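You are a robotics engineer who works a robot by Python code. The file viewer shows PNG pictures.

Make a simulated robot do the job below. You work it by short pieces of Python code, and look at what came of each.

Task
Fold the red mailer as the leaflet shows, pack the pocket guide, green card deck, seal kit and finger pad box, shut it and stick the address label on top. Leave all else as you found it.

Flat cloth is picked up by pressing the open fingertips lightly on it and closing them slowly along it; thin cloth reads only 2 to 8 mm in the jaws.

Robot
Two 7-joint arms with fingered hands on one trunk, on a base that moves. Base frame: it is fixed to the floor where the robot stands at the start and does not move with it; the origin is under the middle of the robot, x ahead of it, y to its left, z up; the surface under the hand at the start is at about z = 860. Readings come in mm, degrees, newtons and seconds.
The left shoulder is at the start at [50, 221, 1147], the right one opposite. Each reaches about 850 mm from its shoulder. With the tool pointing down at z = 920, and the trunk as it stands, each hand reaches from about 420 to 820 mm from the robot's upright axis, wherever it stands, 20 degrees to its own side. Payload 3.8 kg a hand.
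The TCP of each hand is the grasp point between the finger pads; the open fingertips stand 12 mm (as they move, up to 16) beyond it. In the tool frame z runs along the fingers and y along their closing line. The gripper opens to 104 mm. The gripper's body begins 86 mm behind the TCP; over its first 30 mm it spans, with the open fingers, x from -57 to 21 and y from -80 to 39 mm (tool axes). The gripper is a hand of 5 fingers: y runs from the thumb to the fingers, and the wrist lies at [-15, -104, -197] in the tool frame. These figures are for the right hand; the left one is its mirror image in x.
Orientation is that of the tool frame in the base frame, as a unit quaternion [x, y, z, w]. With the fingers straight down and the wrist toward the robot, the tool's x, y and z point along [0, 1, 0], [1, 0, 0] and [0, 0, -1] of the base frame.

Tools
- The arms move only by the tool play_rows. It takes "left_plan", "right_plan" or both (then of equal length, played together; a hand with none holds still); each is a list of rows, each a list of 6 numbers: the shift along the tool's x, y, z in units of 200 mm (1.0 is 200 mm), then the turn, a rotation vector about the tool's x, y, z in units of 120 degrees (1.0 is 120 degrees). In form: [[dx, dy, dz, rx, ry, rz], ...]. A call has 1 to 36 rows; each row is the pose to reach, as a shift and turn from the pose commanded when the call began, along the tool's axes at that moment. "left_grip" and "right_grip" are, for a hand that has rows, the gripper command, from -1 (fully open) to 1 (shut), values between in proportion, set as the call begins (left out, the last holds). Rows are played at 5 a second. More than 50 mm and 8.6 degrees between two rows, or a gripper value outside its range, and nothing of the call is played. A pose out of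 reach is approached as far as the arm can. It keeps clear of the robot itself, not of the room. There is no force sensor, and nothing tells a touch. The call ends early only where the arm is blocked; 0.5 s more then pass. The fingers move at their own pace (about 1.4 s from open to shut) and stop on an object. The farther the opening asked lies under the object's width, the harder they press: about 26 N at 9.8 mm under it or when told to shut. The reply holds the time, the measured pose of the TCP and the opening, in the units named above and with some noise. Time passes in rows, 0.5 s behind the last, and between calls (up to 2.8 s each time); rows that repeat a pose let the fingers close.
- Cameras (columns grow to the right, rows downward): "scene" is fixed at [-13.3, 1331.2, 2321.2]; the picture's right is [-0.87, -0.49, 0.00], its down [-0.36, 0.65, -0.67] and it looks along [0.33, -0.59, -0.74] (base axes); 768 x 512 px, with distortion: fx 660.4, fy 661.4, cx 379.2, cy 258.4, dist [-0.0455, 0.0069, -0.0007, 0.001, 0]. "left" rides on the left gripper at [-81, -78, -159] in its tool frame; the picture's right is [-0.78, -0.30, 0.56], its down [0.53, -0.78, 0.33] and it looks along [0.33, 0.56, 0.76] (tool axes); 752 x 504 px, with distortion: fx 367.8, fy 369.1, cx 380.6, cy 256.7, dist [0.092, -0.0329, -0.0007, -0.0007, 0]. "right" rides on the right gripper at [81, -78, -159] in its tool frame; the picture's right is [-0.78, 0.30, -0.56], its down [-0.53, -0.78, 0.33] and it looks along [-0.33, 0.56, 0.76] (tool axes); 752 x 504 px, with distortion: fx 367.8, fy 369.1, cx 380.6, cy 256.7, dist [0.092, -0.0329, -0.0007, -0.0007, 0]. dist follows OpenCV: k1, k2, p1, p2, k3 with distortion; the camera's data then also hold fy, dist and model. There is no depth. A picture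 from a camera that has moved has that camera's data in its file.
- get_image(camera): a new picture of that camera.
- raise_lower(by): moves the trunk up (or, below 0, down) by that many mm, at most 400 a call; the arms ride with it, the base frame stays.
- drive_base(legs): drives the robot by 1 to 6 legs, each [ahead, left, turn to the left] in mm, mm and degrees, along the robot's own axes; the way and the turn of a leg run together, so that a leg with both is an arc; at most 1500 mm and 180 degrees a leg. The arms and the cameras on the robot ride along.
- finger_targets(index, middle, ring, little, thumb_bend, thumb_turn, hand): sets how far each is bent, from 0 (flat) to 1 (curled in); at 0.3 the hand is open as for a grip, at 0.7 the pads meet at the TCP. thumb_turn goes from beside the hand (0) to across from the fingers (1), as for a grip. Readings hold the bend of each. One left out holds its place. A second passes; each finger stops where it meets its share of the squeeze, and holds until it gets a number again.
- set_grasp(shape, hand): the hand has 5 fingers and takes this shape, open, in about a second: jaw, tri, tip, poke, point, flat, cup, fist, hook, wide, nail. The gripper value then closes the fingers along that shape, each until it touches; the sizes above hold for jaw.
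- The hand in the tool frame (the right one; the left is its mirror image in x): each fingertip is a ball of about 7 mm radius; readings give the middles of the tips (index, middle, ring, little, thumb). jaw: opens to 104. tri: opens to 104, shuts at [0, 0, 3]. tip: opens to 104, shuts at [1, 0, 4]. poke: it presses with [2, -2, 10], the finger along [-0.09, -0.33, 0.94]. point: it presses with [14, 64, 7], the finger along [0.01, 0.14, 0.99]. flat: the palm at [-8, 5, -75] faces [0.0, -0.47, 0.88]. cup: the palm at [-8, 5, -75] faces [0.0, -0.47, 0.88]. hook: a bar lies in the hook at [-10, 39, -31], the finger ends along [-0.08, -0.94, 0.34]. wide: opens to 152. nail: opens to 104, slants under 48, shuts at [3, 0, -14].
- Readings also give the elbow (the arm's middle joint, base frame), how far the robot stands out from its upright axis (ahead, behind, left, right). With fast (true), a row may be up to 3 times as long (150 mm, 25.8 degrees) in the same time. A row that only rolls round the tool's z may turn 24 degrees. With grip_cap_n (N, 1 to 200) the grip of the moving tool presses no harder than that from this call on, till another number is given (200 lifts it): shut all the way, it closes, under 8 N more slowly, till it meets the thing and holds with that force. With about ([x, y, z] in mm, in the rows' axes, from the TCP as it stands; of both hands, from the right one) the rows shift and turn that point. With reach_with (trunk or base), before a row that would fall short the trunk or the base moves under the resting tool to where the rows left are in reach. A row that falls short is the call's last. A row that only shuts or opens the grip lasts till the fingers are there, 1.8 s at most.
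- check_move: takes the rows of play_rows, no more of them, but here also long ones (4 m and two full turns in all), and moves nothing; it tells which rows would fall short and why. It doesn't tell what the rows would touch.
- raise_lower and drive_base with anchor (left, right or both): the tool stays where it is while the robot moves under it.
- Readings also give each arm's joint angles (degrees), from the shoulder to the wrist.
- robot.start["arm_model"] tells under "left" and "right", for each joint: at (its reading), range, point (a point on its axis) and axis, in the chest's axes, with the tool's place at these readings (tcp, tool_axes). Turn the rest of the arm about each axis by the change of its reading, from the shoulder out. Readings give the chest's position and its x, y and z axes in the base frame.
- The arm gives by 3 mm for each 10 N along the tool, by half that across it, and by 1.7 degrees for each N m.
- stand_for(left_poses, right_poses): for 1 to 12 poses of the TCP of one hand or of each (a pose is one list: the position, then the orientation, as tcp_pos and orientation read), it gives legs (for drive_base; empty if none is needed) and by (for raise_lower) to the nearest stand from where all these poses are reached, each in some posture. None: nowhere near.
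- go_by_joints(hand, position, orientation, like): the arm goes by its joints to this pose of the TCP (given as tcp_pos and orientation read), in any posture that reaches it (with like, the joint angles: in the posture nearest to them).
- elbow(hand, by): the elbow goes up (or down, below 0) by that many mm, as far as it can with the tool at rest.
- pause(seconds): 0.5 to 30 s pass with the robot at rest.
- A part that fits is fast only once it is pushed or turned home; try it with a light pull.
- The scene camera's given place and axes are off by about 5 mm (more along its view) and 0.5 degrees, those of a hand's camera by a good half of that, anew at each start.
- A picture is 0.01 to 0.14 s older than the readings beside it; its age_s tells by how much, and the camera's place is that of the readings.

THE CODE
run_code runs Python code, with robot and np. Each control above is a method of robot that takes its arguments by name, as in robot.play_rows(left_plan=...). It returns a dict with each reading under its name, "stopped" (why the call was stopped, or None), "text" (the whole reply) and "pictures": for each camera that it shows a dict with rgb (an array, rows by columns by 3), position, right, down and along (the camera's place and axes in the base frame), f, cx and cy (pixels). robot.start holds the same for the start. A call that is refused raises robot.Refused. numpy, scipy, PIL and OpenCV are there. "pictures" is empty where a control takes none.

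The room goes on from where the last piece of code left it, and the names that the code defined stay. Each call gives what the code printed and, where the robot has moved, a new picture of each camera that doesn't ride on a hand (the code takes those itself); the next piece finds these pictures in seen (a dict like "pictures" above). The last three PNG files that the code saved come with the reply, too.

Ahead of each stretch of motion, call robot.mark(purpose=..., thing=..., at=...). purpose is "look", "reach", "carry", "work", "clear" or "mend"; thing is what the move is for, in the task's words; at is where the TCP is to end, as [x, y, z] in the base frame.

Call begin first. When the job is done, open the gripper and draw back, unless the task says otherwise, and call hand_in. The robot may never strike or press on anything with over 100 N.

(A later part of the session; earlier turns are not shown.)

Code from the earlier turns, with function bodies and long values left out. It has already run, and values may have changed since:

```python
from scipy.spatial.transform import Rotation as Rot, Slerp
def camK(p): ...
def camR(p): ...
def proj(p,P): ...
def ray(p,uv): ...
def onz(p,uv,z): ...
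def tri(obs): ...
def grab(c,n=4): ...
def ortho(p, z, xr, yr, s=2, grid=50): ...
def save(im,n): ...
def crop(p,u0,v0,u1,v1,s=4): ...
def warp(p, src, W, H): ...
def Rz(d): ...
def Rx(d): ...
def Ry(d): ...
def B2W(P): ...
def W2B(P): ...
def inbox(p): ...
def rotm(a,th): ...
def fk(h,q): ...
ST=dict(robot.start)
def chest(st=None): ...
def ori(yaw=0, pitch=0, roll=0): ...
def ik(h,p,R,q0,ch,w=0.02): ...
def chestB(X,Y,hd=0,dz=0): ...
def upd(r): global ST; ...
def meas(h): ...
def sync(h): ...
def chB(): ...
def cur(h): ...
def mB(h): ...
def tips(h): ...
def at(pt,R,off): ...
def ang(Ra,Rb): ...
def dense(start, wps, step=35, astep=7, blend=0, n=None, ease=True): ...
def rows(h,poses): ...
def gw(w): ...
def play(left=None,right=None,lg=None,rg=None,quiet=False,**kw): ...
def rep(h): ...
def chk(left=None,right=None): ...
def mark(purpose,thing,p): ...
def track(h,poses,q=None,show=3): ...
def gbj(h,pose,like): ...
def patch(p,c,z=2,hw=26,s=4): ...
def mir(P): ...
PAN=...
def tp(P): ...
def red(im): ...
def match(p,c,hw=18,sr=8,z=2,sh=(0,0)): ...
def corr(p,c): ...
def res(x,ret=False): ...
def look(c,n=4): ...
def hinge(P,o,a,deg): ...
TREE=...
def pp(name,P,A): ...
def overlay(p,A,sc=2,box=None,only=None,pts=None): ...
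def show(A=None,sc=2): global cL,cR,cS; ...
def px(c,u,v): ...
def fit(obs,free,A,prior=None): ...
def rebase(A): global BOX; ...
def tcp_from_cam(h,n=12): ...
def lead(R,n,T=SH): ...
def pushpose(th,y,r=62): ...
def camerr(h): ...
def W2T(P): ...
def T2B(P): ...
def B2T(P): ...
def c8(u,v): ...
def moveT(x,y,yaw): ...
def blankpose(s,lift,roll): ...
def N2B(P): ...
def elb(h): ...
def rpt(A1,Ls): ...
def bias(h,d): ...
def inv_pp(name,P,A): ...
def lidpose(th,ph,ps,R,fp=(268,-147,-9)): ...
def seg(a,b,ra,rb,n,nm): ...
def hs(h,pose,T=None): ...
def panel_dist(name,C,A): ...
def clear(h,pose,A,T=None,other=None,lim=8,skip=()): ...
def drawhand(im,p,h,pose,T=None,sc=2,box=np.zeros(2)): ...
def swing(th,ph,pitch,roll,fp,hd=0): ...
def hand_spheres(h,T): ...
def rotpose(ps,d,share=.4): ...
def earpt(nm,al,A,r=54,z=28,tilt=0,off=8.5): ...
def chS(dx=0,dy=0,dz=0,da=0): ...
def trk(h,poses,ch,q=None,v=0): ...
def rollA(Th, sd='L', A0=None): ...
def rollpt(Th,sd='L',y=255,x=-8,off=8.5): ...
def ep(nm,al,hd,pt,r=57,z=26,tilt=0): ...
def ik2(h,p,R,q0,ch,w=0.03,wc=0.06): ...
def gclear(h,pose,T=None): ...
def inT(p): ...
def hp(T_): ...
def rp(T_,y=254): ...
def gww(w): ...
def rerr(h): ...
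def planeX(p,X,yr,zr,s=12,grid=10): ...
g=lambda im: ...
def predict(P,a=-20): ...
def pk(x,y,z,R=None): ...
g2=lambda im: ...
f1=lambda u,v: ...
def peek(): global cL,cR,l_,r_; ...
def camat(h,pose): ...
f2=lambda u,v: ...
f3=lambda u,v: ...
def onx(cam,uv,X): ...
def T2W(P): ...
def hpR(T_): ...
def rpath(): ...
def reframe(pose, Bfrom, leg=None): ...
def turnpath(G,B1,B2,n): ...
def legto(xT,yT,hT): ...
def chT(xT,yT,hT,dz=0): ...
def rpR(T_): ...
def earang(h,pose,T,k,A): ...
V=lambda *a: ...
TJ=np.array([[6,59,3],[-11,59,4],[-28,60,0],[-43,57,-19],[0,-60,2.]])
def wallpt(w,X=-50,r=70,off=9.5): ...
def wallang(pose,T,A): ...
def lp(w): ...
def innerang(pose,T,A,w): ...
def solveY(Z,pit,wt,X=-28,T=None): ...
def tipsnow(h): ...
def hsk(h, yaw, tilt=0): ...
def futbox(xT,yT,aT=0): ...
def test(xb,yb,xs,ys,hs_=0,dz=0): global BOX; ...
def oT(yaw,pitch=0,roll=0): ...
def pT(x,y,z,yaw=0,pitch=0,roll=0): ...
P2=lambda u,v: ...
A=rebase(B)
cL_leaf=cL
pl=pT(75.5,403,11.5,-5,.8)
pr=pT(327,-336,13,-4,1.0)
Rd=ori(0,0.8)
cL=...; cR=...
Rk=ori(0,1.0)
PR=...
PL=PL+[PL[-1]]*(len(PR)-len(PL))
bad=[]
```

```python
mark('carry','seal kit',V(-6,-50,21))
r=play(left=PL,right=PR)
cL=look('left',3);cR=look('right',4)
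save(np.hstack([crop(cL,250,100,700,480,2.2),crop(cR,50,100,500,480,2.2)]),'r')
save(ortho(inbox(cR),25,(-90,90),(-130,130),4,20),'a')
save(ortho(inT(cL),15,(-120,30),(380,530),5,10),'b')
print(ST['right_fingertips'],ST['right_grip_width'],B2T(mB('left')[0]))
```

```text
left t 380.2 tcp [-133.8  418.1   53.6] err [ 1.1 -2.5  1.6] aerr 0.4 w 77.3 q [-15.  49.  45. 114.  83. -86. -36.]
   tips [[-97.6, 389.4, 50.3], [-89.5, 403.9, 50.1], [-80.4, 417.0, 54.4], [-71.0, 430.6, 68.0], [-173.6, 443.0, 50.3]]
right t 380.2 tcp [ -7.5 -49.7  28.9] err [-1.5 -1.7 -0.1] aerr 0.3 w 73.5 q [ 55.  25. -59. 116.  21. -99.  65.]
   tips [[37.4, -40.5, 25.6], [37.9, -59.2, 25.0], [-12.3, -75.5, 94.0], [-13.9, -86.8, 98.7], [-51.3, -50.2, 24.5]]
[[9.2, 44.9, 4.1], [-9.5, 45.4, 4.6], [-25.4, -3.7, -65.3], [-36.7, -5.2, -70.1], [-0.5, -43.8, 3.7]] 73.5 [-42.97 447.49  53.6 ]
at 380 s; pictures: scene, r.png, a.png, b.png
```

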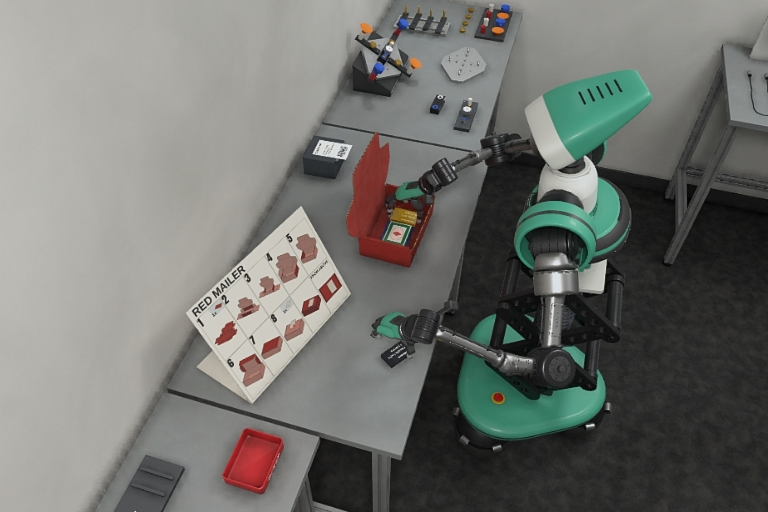

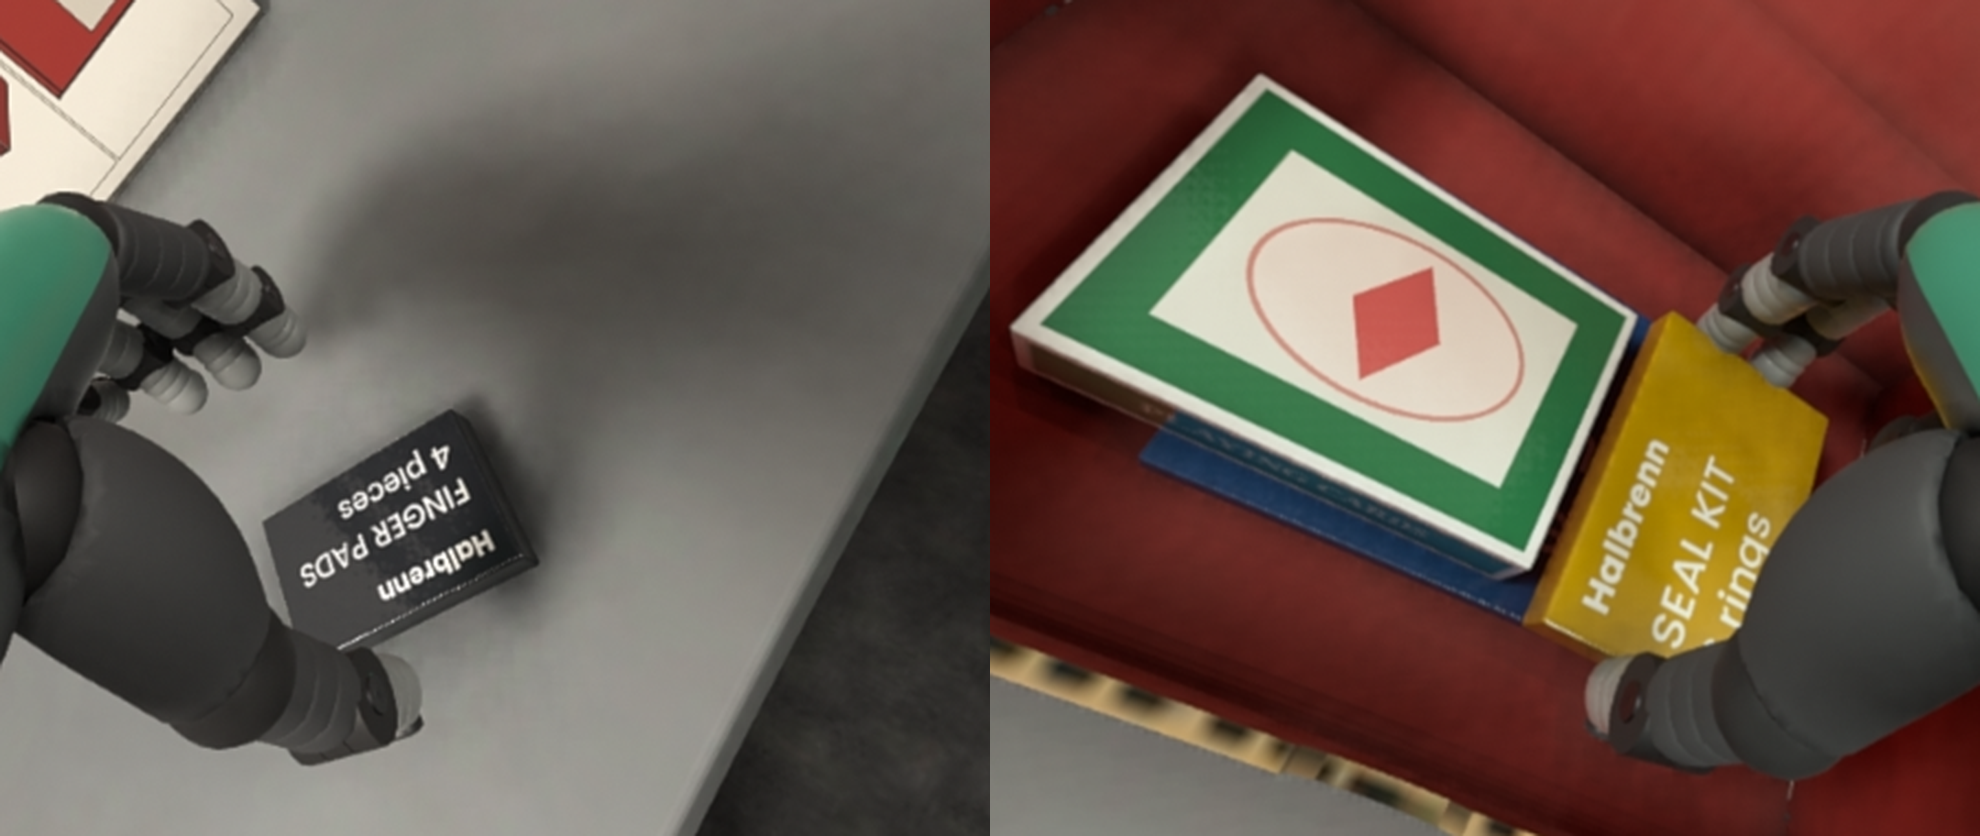

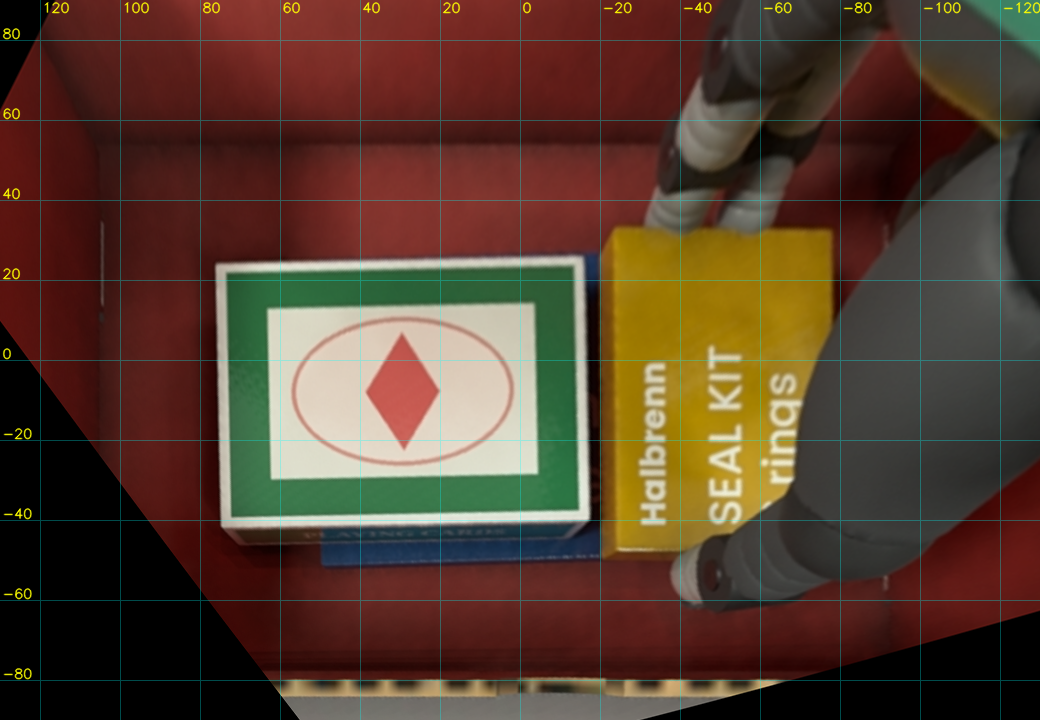

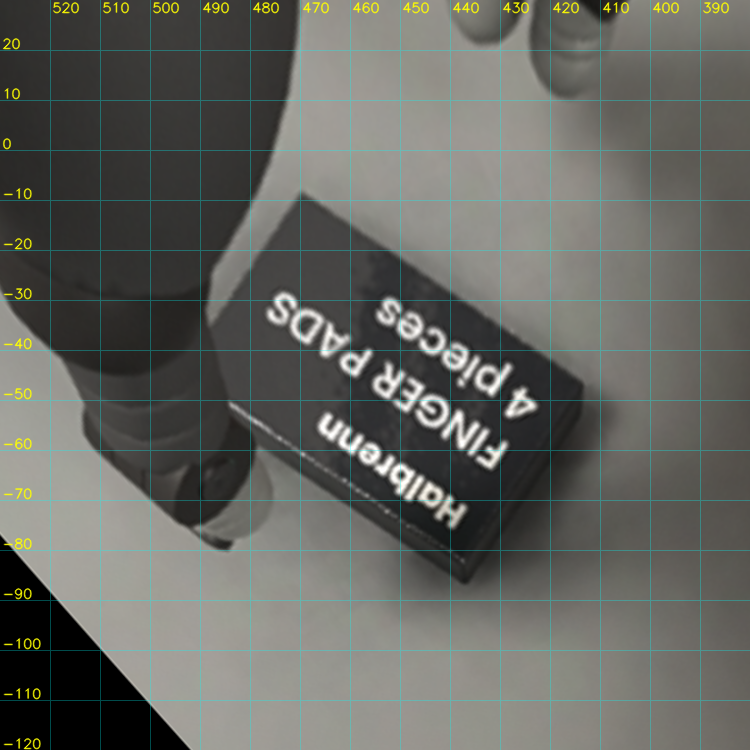

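```python
pl=pT(-47.5,453,12,-33.7,.8); pr=(V(-5,-49,21),Rk)
r=play(left=dense(cur('left'),[pT(-47.5,453,30,-33.7,.8),pl],n=4),right=dense(cur('right'),[pr],n=3))
print(B2T(mB('left')[0]),B2T(tips('left')).round(1).tolist())
if not r['stopped']:
    mark('reach','finger pad box',pl[0])
    r=play(left=[pl],right=[pr],lg=1,rg=gw(94))
cL=look('left',3);cR=look('right',4)
save(np.hstack([crop(cL,250,100,700,480,2.2),crop(cR,50,100,500,480,2.2)]),'r')
print(ST['left_fingertips'],ST['right_fingertips'],ST['right_grip_width'])
print({k:v for k,v in PAN.items() if k in('lid','tuck','dustL','dustR','front','back')})
```

```text
left t 381.5 tcp [-136.5  423.3   12.3] err [ 2.  -0.1  0.3] aerr 0.1 w 77.3 q [-17.  46.  43. 113.  80. -83. -41.]
   tips [[-100.4, 394.6, 9.0], [-92.3, 409.1, 8.8], [-83.2, 422.2, 13.1], [-73.8, 435.8, 26.7], [-176.4, 448.2, 9.0]]
right t 381.5 tcp [ -4.9 -49.3  19.9] err [ 0.1 -0.3 -1.1] aerr 0.4 w 73.5 q [ 55.  26. -59. 115.  20. -98.  65.]
   tips [[40.1, -40.2, 16.5], [40.5, -58.9, 15.8], [-9.6, -75.0, 85.0], [-11.1, -86.4, 89.7], [-48.2, -49.1, 15.8]]
[-45.55 452.8   12.3 ] [[-10.5, 422.7, 9.0], [-1.9, 436.9, 8.8], [7.7, 449.6, 13.1], [17.6, 462.8, 26.7], [-84.4, 479.2, 9.0]]
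left t 383.4 tcp [-136.9  423.5   12.2] err [1.6 0.1 0.2] aerr 0.1 w 39.8 q [-17.  46.  43. 113.  80. -83. -41.]
   tips [[-118.0, 404.2, 7.7], [-110.8, 419.5, 8.5], [-101.6, 432.5, 11.9], [-79.1, 437.9, 24.5], [-162.1, 437.4, 9.2]]
right t 383.4 tcp [ -4.9 -49.4  19.4] err [ 0.1 -0.4 -1.6] aerr 0.4 w 96.1 q [ 54.  26. -59. 115.  20. -98.  65.]
   tips [[45.0, -41.0, 15.0], [48.6, -58.5, 15.7], [-13.7, -75.2, 73.9], [-14.6, -85.3, 81.0], [-59.5, -49.1, 16.2]]
[[-6.6, 26.2, 4.8], [10.2, 24.3, 4.1], [26.1, 25.4, 0.7], [42.5, 41.9, -11.6], [-1.3, -28.8, 2.6]] [[8.5, 49.8, 5.1], [-9.0, 53.5, 4.4], [-25.5, -8.0, -54.8], [-35.6, -8.7, -61.9], [0.1, -54.6, 2.5]] 96.1
{'front': [(-77.5, -118), (-77.5, 118), (-152, 118), (np.float64(-152.0), np.float64(10.5)), (np.float64(-146.75), np.float64(9.093266739736606)), (np.float64(-142.9067332602634), np.float64(5.250000000000001)), (np.float64(-141.5), np.float64(6.429395695523604e-16)), (np.float64(-142.9067332602634), np.float64(-5.249999999999997)), (np.float64(-146.75), np.float64(-9.093266739736604)), (np.float64(-152.0), np.float64(-10.5)), (-152, -118)], 'back': [(77.5, -118), (77.5, 118), (151.5, 118), (151.5, -118)], 'lid': [(151.5, -110.5), (151.5, 110.5), (303, 110.5), (303, -110.5)], 'tuck': [(303, -105), (303, 105), (352, 105), (362, 102), (369, 95), (372, 85), (372, -85), (369, -95), (362, -102), (352, -105)], 'dustL': [(296, 110.5), (273, 176.5), (218, 176.5), (200, 166.5), (186, 157), (173, 145), (163, 132.5), (156.5, 120), (153.5, 110.5)], 'dustR': [(296, -110.5), (273, -176.5), (218, -176.5), (200, -166.5), (186, -157), (173, -145), (163, -132.5), (156.5, -120), (153.5, -110.5)]}
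at 383 s; pictures: scene, r.png
```

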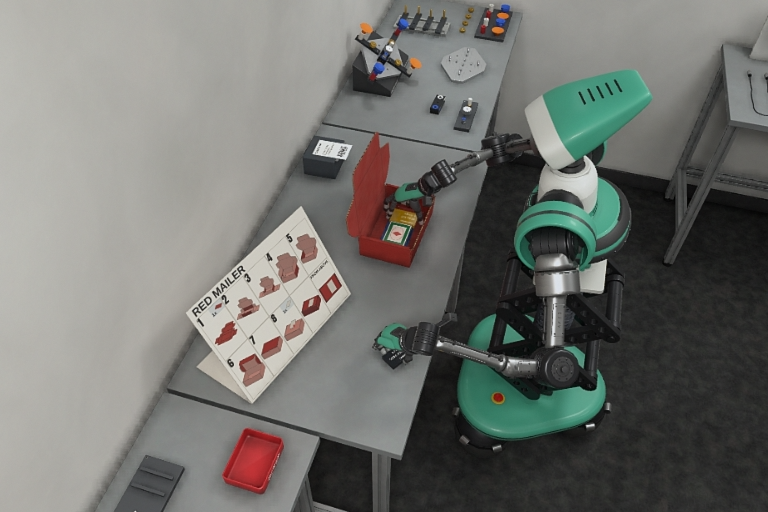

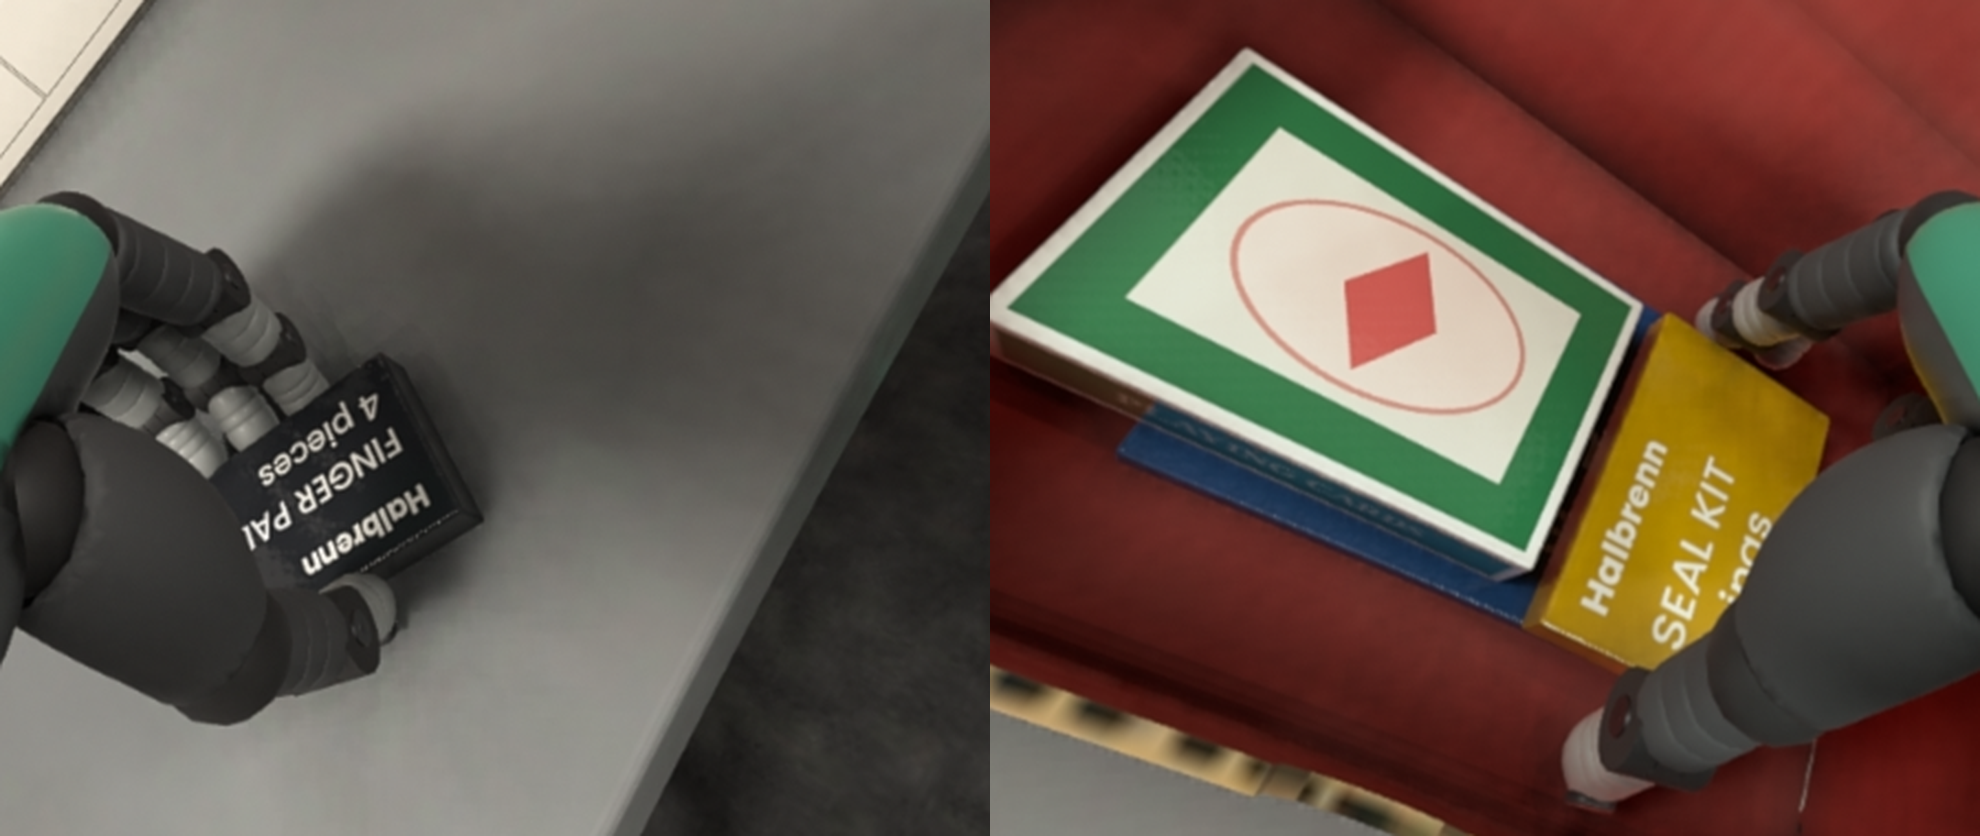

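```python
cS=look('scene',6);sT=inT(cS)
h2=lambda u,v:np.array([(u+.5)/2-.5,(v+.5)/2-.5])
br=onz(sT,h2(702,587),0)[0];bl=onz(sT,h2(503,807),0)[0]
e=(bl-br)/np.linalg.norm(bl-br)
def cor(uv,b):
    d=ray(sT,h2(*uv))[0];t=((b-sT['position'])@e)/(d@e);return sT['position']+d*t
tr_=cor((602,412),br);tl=cor((372,627),bl)
print(br.round(),bl.round(),tr_.round(),tl.round())
LEAF=(br,bl-br,(tr_-br+tl-bl)/2)
def leafd(h,pose,T=None):
    C,r,n=hs(h,pose,T);Q=B2T(C)-LEAF[0];a=np.clip(Q@LEAF[1]/(LEAF[1]@LEAF[1]),0,1);b=np.clip(Q@LEAF[2]/(LEAF[2]@LEAF[2]),0,1)
    d=np.linalg.norm(Q-a[:,None]*LEAF[1]-b[:,None]*LEAF[2],axis=1)-r;i=d.argmin();return round(float(d[i])),n[i]
print(TREE['dustL'],TREE['dustR'],TREE['tuck'],TREE['lid'])
def flap(h,th,A,xs=255):
    k='dustR' if h=='right' else 'dustL';s=-1 if h=='right' else 1;B=dict(A,**{k:th})
    o=pp(k,[xs,s*110.5,0.7],B);u=pp(k,[xs,s*111.5,0.7],B)-o;n=pp(k,[xs,s*110.5,1.7],B)-o;v=pp(k,[xs+1,s*110.5,0.7],B)-o
    return o,u,n,v
for h in('left','right'):
    print(h,[x.round(2) for x in flap(h,0,A)],[x.round(2) for x in flap(h,90,A)])
TJL=TJ*[-1,1,1]
for ps in(70,60,50):
  for y in(158,190,215):
    p=(V(80,y,178),hsk('left',-ps));print(ps,y,leafd('left',p,TJL*[1,.6,1]))
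save(crop(cL_leaf,0,0,540,330,3),'a')
```

```text
[134. 293.   0.] [261. 696.   0.] [279. 247. 259.] [401. 651. 260.]
('lid', (0, 110.5), (1, 0, 0)) ('lid', (0, -110.5), (-1, 0, 0)) ('lid', (303, 0), (0, -1, 0)) ('back', (151.5, 0), (0, -1, 0))
left [array([ 87.41, 110.5 , 177.91]), array([0., 1., 0.]), array([-1.  ,  0.  ,  0.07]), array([0.07, 0.  , 1.  ])] [array([ 87.41, 110.5 , 177.91]), array([-1.  ,  0.  ,  0.07]), array([ 0., -1.,  0.]), array([0.07, 0.  , 1.  ])]
right [array([  87.41, -110.5 ,  177.91]), array([ 0., -1.,  0.]), array([-1.  ,  0.  ,  0.07]), array([0.07, 0.  , 1.  ])] [array([  87.41, -110.5 ,  177.91]), array([-1.  ,  0.  ,  0.07]), array([0., 1., 0.]), array([0.07, 0.  , 1.  ])]
70 158 (21, 'littleP')
70 190 (1, 'ringP')
70 215 (3, 'ringM')
60 158 (24, 'littleP')
60 190 (10, 'ringP')
60 215 (10, 'ringM')
50 158 (29, 'ringP')
50 190 (18, 'ringM')
50 215 (15, 'ringT')
at 383 s; pictures: a.png
```

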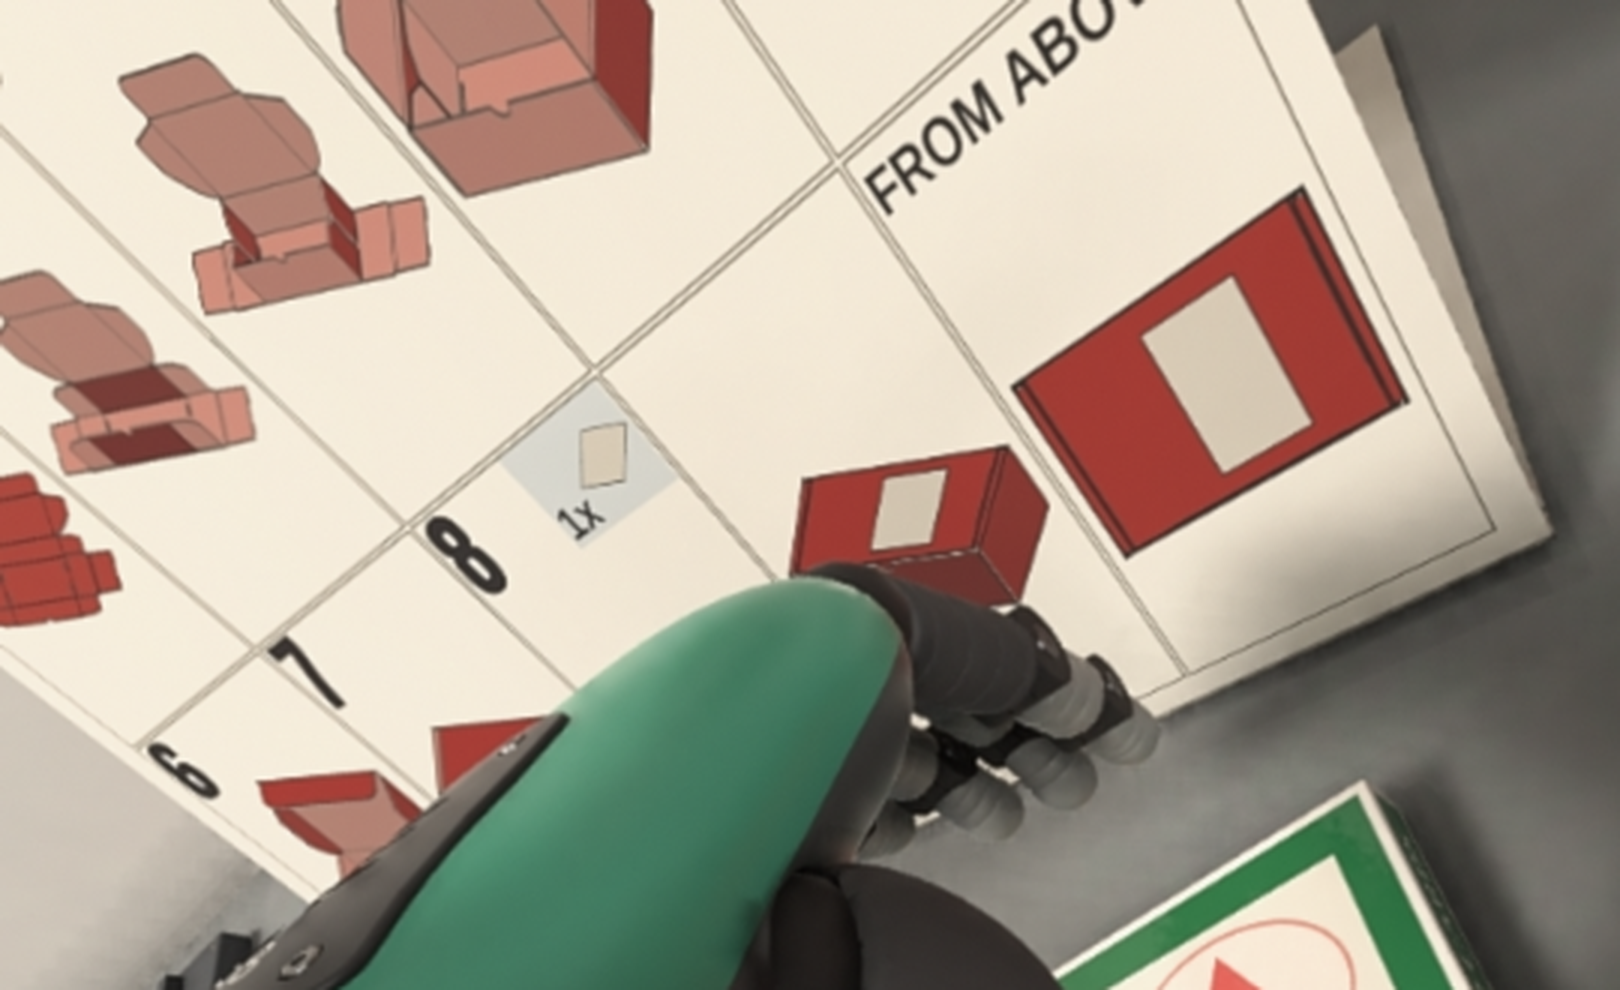

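```python
def tipsw(h,w,shape='jaw',tw=None):
    y=w/2+7.5;yt=-(y+1) if tw is None else -tw
    T=np.array([[6,y,4],[-11,y,4.3],[-27.5,y,0],[-42.5,y+1,-13],[0,yt,3]],float)
    if shape=='tri':T=np.array([[9,y,4],[-9,y,4.3],[-25,-7,-54],[-37,-8,-60],[0,yt,3]],float)
    return T*([-1,1,1] if h=='left' else 1)
SH={'left':'jaw','right':'tri'}
def hR(h,ps,A):
    o,u,n,v=flap(h,0,A);return Ry(np.degrees(np.arctan2(v[0],v[2])))@hsk(h,ps if h=='right' else -ps)
def fpose(h,th,ps,r,A,nn=0,off=(0,0,3.5),xs=258):
    o,u,n,v=flap(h,th,A,xs);return at(o+r*u+nn*n,hR(h,ps,A),off)
for h in('left','right'):
    print(h)
    for ps in(60,55):
      for r_,nn in((75,70),(74,35),(72,10),(70,0),(60,0),(48,0)):
        p=fpose(h,0,ps,r_,A,nn);T=tipsw(h,34,SH[h]);print(ps,r_,nn,p[0].round(),leafd(h,p,T) if h=='left' else '',clear(h,p,A,T,lim=12))
for th,ps in((0,55),(20,48),(40,40),(60,34),(76,32)):
    B=dict(A,dustL=th,dustR=th);pl=fpose('left',th,ps,48,B);pr=fpose('right',th,ps,48,B)
    print(th,ps,pl[0].round(),clear('left',pl,B,tipsw('left',4),other=hs('right',pr,tipsw('right',4,'tri')),lim=3))
for th,ps in((76,32),(90,33),(105,35),(125,37)):
    B=dict(A,dustL=th,dustR=th);r_=46-(th-76)*0.14
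    pl=fpose('left',th,ps,r_,B,-9,(0,9.5,4));pr=fpose('right',th,ps,r_,B,-9,(0,9.5,4))
    print(th,ps,pl[0].round(),clear('left',pl,B,tipsw('left',4,tw=52),other=hs('right',pr,tipsw('right',4,'tri',tw=52)),lim=6))
```

```text
left
60 75 70 [ 16. 189. 186.] (74, 'ringP') {}
60 74 35 [ 51. 188. 183.] (43, 'ringP') {}
60 72 10 [ 76. 186. 182.] (21, 'ringP') {}
60 70 0 [ 86. 184. 181.] (13, 'ringP') {}
60 60 0 [ 86. 174. 181.] (19, 'ringP') {}
60 48 0 [ 86. 162. 181.] (28, 'ringP') {'ringT>dustL-': 10, 'littleT>dustL-': 8}
55 75 70 [ 16. 188. 186.] (79, 'ringP') {}
55 74 35 [ 51. 187. 183.] (47, 'ringP') {}
55 72 10 [ 76. 185. 182.] (25, 'ringP') {}
55 70 0 [ 86. 183. 181.] (17, 'ringP') {}
55 60 0 [ 86. 173. 181.] (21, 'ringP') {}
55 48 0 [ 86. 161. 181.] (29, 'ringP') {'indexT>dustL-': 11, 'middleT>dustL-': 11, 'ringT>dustL-': 9, 'littleT>dustL-': 6}
right
60 75 70 [  16. -189.  186.]  {}
60 74 35 [  51. -188.  183.]  {}
60 72 10 [  76. -186.  182.]  {}
60 70 0 [  86. -184.  181.]  {}
60 60 0 [  86. -174.  181.]  {}
60 48 0 [  86. -162.  181.]  {}
55 75 70 [  16. -188.  186.]  {}
55 74 35 [  51. -187.  183.]  {}
55 72 10 [  76. -185.  182.]  {}
55 70 0 [  86. -183.  181.]  {}
55 60 0 [  86. -173.  181.]  {}
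55 48 0 [  86. -161.  181.]  {'indexT>dustR-': 11, 'middleT>dustR-': 11}
0 55 [ 86. 161. 181.] {'indexT>dustL-': -1, 'middleT>dustL-': -1, 'ringT>dustL-': -3, 'littleT>dustL+': -6, 'thumbT>dustL+': 1}
20 48 [ 69. 158. 182.] {'indexT>dustL-': 0, 'middleT>dustL-': 0, 'ringT>dustL-': -2, 'littleT>dustL-': -5, 'thumbT>dustL+': 2}
40 40 [ 54. 150. 183.] {'indexT>dustL-': 0, 'middleT>dustL-': 0, 'ringT>dustL-': 0, 'littleT>dustL-': -2, 'thumbT>dustL+': 2}
60 34 [ 43. 136. 184.] {'indexT>dustL-': 0, 'middleT>dustL-': 0, 'ringT>dustL-': 1, 'littleT>dustL-': 2, 'thumbM>dustL+': 1, 'thumbT>dustL+': 2}
76 32 [ 38. 124. 184.] {'indexT>dustL-': 0, 'middleT>dustL-': 0, 'ringT>dustL-': 1, 'thumbM>dustL+': -3, 'thumbT>dustL+': -1}
76 32 [ 37. 124. 184.] {'indexT>dustL-': 0, 'middleT>dustL-': 0, 'ringT>dustL-': 1}
90 33 [ 35. 114. 184.] {'indexT>dustL-': 0, 'middleT>dustL-': 0, 'ringT>dustL-': 2}
105 35 [ 36. 103. 184.] {'indexT>dustL-': 0, 'middleT>dustL-': 0, 'ringT>dustL-': 3}
125 37 [ 42.  90. 184.] {'indexT>dustL-': 0, 'middleT>dustL-': 0, 'ringT>dustL-': 4}
at 383 s; pictures: none, as the robot has not moved
```

```python
w0=fpose('right',0,55,80,A,80)
sl=Slerp([0,1],Rot.from_matrix([Rk,w0[1]]))
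PR=dense(cur('right'),[(V(-6,-48,75),Rk),(V(-10,-62,122),sl(.08).as_matrix()),(V(-12,-140,165),sl(.55).as_matrix()),w0],step=40,astep=7.5,blend=0.8)
p0=cur('left');p1=pT(-47.5,453,18,-33.7,.8)
PL=[p1]+dense(p1,[pT(-40,440,60,-32,.8),pT(10,330,105,-16,.8),(V(-18,190,122),Rd),(V(-10,55,116),Rd),(V(-8,30,85),Rd),(V(-8,30,46),Rd)],step=40,blend=0.8,n=len(PR)-1)
print(len(PL),len(PR),max(np.linalg.norm(a[0]-b[0]) for a,b in zip(PL,PL[1:])))
bad=[]
for a,b in zip(PL,PR):
    c=clear('left',a,A,lim=3,other=hs('right',b));d=clear('right',b,A,lim=3)
    if c or d: bad.append((a[0].round(),b[0].round(),c,d))
print(bad)
QQ={}
for h,P_ in(('left',PL),('right',PR)):
    Q,E=trk(h,P_,chB());QQ[h]=Q[-1];print(h,len(P_),E.max(),Q[-1].round(),Q[:,3].max())
# rest of the flap path, right arm
F=[fpose('right',0,55,72,A,10),fpose('right',0,55,48,A)]+[fpose('right',th,ps,48,A) for th,ps in((20,47),(40,38),(70,26))]+[fpose('right',125,36,40,A,-9,(0,9.5,4))]
Q,E=trk('right',dense(w0,F),chB(),QQ['right'],v=3)
chk(left=PL,right=PR)
```

```text
16 16 36.84753312065238
[]
left 16 0.010475650169201423 [ 49.  27. -48. 120.  22. -99.  53.] 130.6273783029146
right 16 5.80341450620548 [ -6.  21.   5. 141.  26. -39.  92.] 141.99999999999997
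0 [  22. -192.  185.] e0.0 [ -2.  21.   4. 138.  26. -39.  92.] el [-449. -371.   14.]
3 [  79. -160.  182.] e0.0 [ 10.  12.  -5. 128.  13. -42.  93.] el [-394. -319.    1.]
6 [  47. -139.  184.] e0.0 [ -1. -15. -16. 134. -33. -42.  99.] el [-452. -182.    5.]
9 [ 41. -90. 184.] e0.0 [ -1. -15. -22. 132. -37. -42. 102.] el [-453. -176.    7.]
every row is in reach
left fingertips at the last pose, as now bent (base frame): [[647.0, 113.0, 902.0], [643.0, 129.0, 902.0], [640.0, 145.0, 905.0], [654.0, 164.0, 918.0], [592.0, 107.0, 902.0]]
right fingertips at the last pose, as now bent (base frame): [[724.0, -121.0, 1051.0], [726.0, -124.0, 1033.0], [645.0, -152.0, 1023.0], [640.0, -158.0, 1012.0], [627.0, -80.0, 1048.0]]
at 383 s; pictures: scene
```

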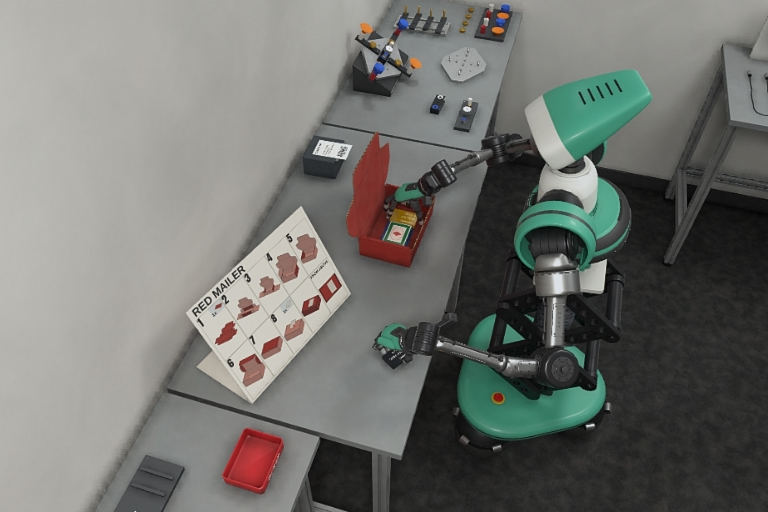

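```python
w0=fpose('right',0,55,80,A,52)
PR=dense(cur('right'),[(V(-6,-48,75),Rk),(V(-6,-62,122),sl(.06).as_matrix()),(V(4,-150,160),sl(.5).as_matrix()),w0],step=40,astep=7.5,blend=0.8,n=16)
bad=[]
for a,b in zip(PL,PR):
    c=clear('left',a,A,lim=3,other=hs('right',b));d=clear('right',b,A,lim=5)
    if c or d: bad.append((a[0].round(),b[0].round(),c,d))
print(bad,max(ang(a[1],b[1]) for a,b in zip(PR,PR[1:])))
Q,E=trk('right',PR,chB());print(E.max(),Q[:,3].max())
if not bad:
    mark('carry','finger pad box',V(-8,30,39))
    r=play(left=PL,right=PR)
    print(ST['right_elbow'],W2B(ST['right_elbow']))
    show(A)
    save(ortho(inbox(cL),26,(-90,90),(-130,130),4,20),'a')
```

```text
[] 7.17244482017624
0.003298370194690518 138.8139016000455
left t 387.8 tcp [-7.2 30.4 44.7] err [ 0.8  0.4 -1.3] aerr 0.2 w 36.6 q [ 54.  30. -53. 119.  25. -97.  57.]
   tips [[17.4, 24.8, 41.4], [17.1, 40.6, 41.0], [18.1, 56.9, 46.0], [34.3, 72.7, 57.5], [-35.9, 31.1, 41.5]]
right t 387.8 tcp [  35.  -195.5  182.8] err [ 1.3 -2.2 -1.7] aerr 0.4 w 95.8 q [ -0.  24.   3. 136.  25. -38.  96.]
   tips [[79.0, -220.2, 188.3], [80.5, -222.8, 170.7], [-4.8, -235.5, 159.7], [-10.1, -240.9, 149.9], [-8.0, -161.9, 185.9]]
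[273.7, -373.2, 879.5] [-437.66 -384.97   19.5 ]
at 388 s; pictures: scene, r.png, s.png, a.png
```

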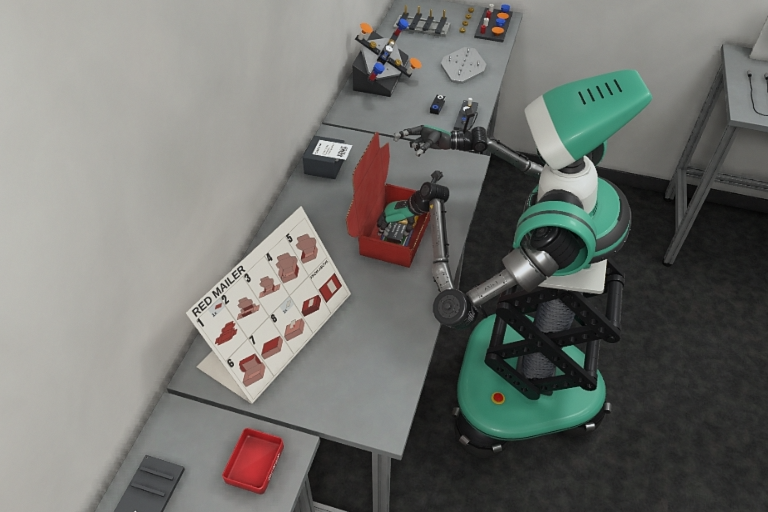

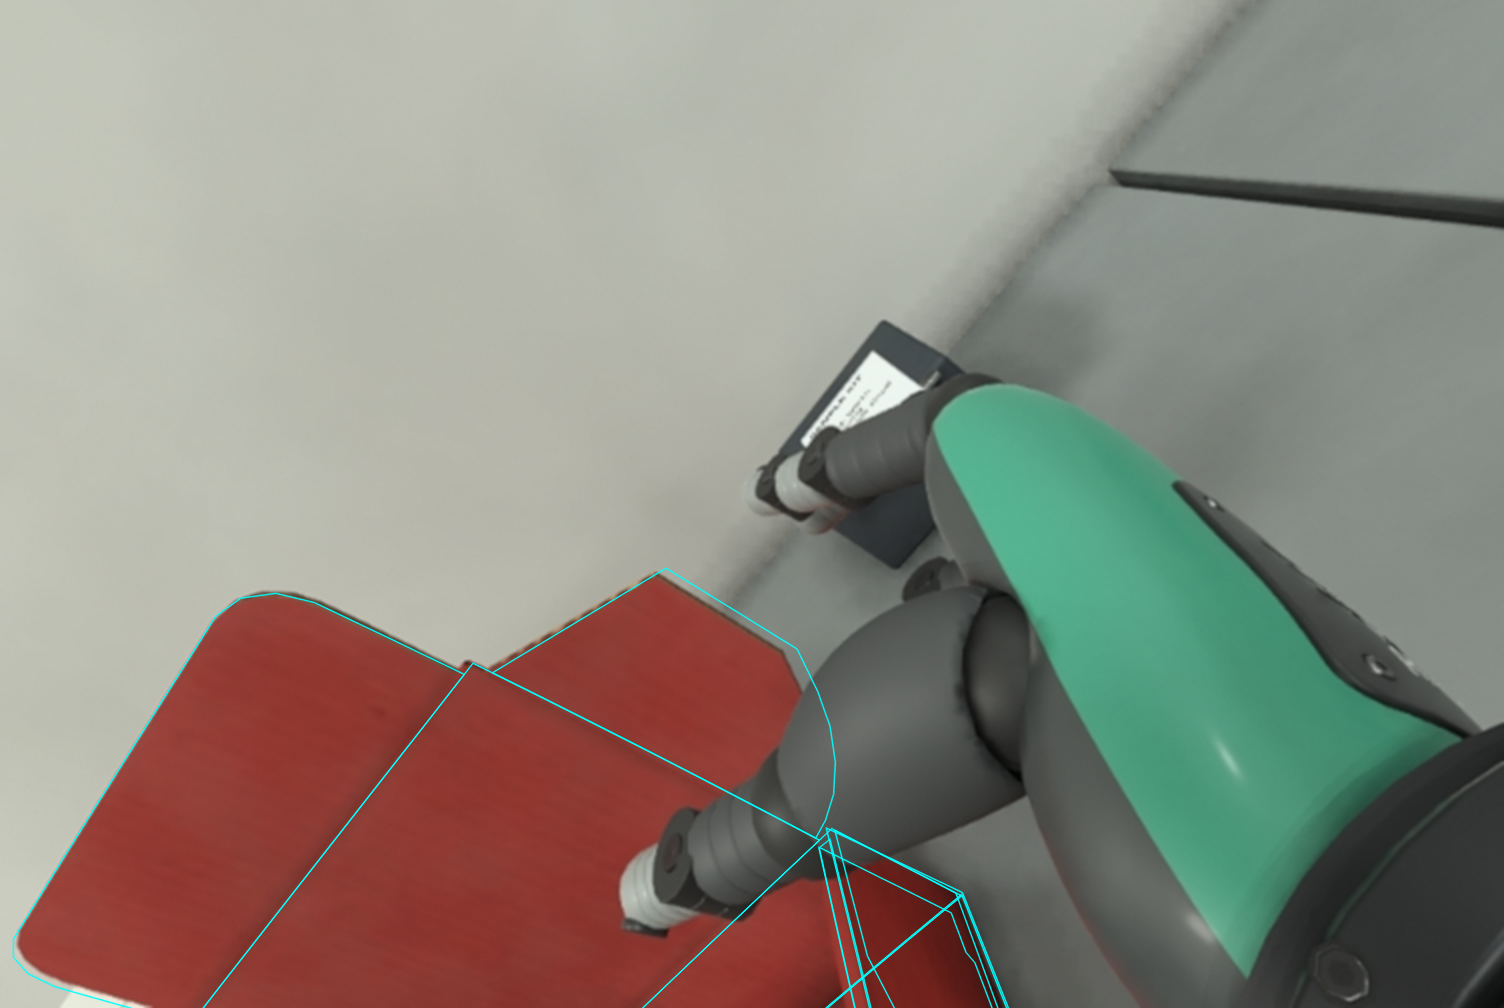

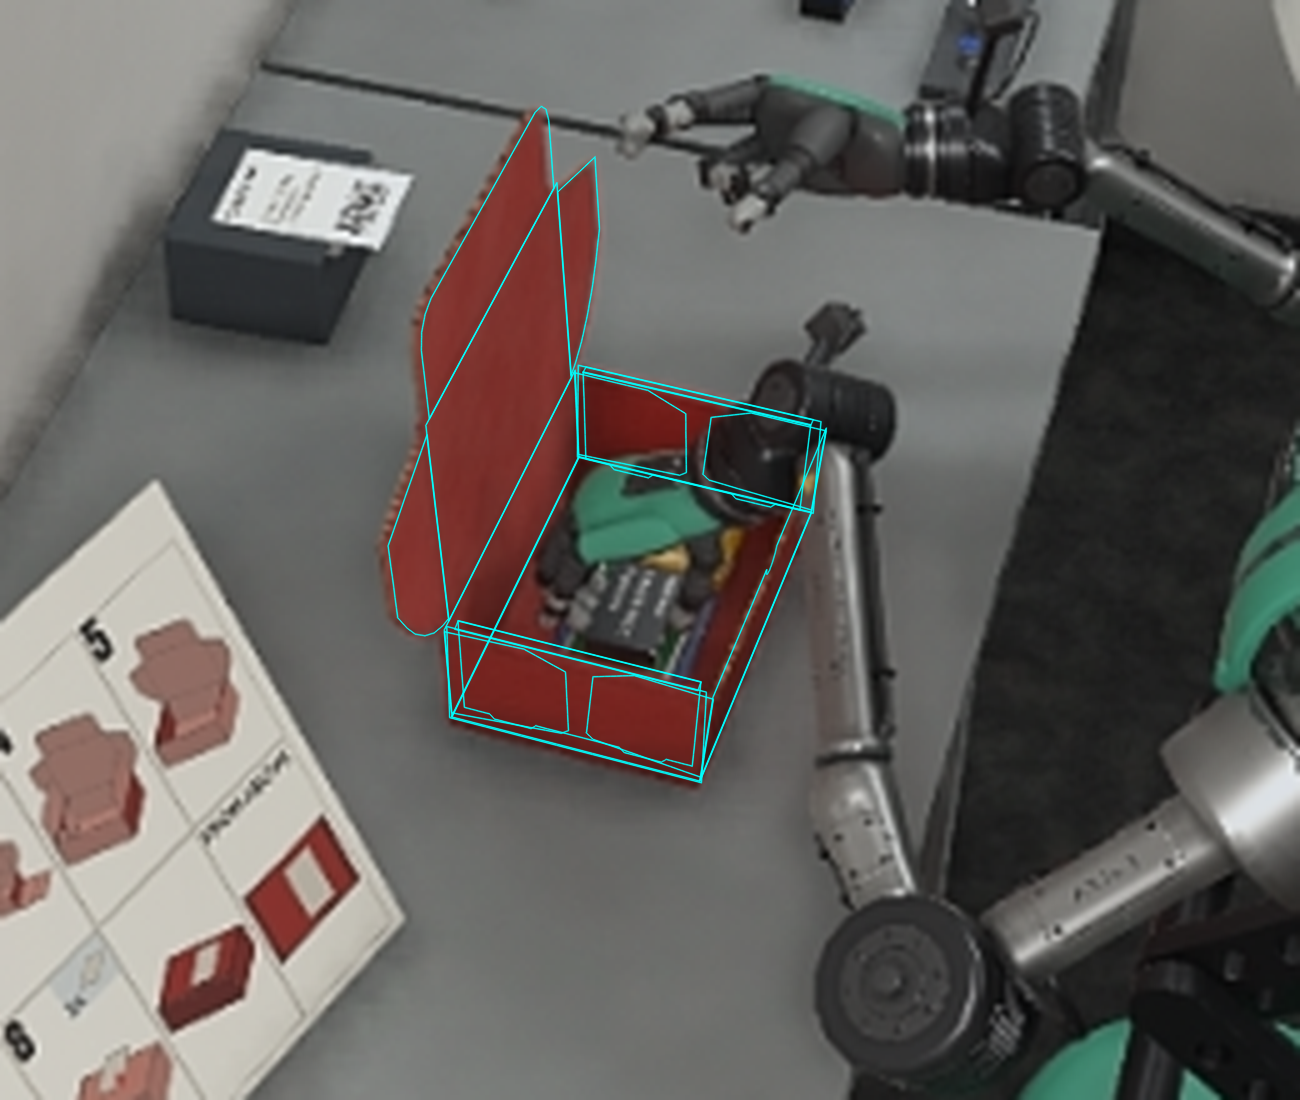

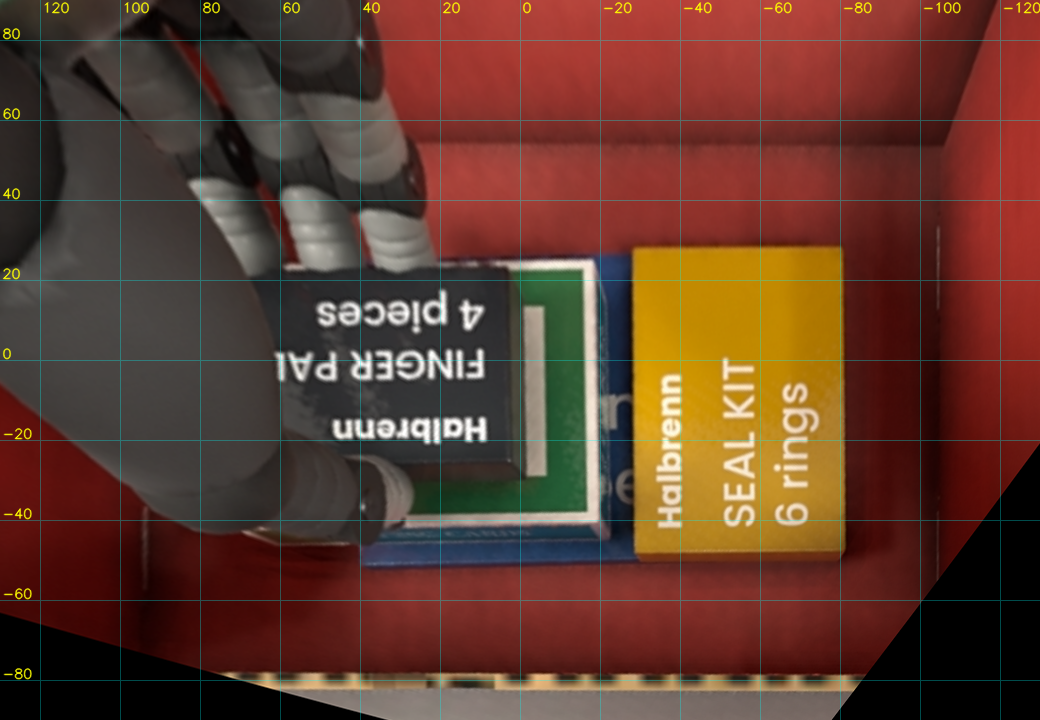

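```python
r=play(left=[(V(-8,30,42),Rd),(V(-8,30,40),Rd)])
mark('clear','finger pad box',V(-8,50,122))
r=play(left=[cur('left')],right=[cur('right')],lg=gw(62),rg=gw(36))
print(ST['left_grip_width'],ST['right_grip_width'])
w0=fpose('left',0,55,80,A,52)
sl=Slerp([0,1],Rot.from_matrix([Rd,w0[1]]))
PL=dense(cur('left'),[(V(-8,34,82),Rd),(V(-6,62,124),sl(.08).as_matrix()),(V(4,150,160),sl(.5).as_matrix()),w0],step=40,astep=7.5,blend=0.8,n=15)
bad=[(a[0].round(),clear('left',a,A,lim=5,other=hs('right',cur('right')))) for a in PL if clear('left',a,A,lim=5,other=hs('right',cur('right')))]
print(bad,max(ang(a[1],b[1]) for a,b in zip(PL,PL[1:])),min(leafd('left',a) for a in PL))
Q,E=trk('left',PL,chB());print(E.max(),Q[:,3].max())
if not bad and ST['left_grip_width']>52:
    cL=look('left',3);save(crop(cL,250,100,700,480,2.2),'a')
    mark('reach','dust flaps',fpose('left',0,55,48,A)[0])
    r=play(left=PL)
    r=upd(robot.set_grasp(shape='tri',hand='left'))
    print(W2B(ST['left_elbow']))
    show(A)
```

```text
left t 388.7 tcp [-6.3 29.5 38.7] err [ 1.7 -0.5 -1.3] aerr 0.2 w 36.6 q [ 53.  31. -54. 119.  25. -96.  58.]
   tips [[18.4, 23.9, 35.4], [18.1, 39.7, 35.0], [19.1, 56.0, 40.0], [35.3, 71.8, 51.5], [-34.9, 30.2, 35.5]]
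left t 390.4 tcp [-6.2 29.5 38.3] err [ 1.8 -0.5 -1.7] aerr 0.2 w 64.1 q [ 53.  31. -54. 119.  24. -96.  58.]
   tips [[31.6, 23.2, 35.1], [31.7, 40.0, 35.2], [33.1, 55.7, 37.1], [40.4, 72.4, 53.8], [-46.1, 29.6, 34.4]]
right t 390.4 tcp [  35.  -195.6  182.8] err [ 1.3 -2.3 -1.7] aerr 0.4 w 35.5 q [ -0.  24.   3. 136.  25. -38.  96.]
   tips [[57.9, -206.7, 190.5], [54.8, -206.6, 171.8], [-4.5, -237.3, 160.0], [-9.6, -241.3, 148.8], [16.7, -179.4, 183.9]]
64.1 35.5
[] 7.415307281047748 (54, 'littleT')
0.00343830089645296 132.48199370204043
left t 394.1 tcp [ 35.3 193.4 185.3] err [1.6 0.  0.8] aerr 0.4 w 64.1 q [  3.  24.  12. 128.  51. -39.  74.]
   tips [[68.7, 212.0, 189.6], [67.7, 212.1, 172.8], [66.8, 214.6, 157.2], [59.7, 227.3, 141.6], [4.5, 167.7, 187.0]]
[-449.95  304.23   22.5 ]
at 395 s; pictures: scene, l.png, r.png, s.png
```

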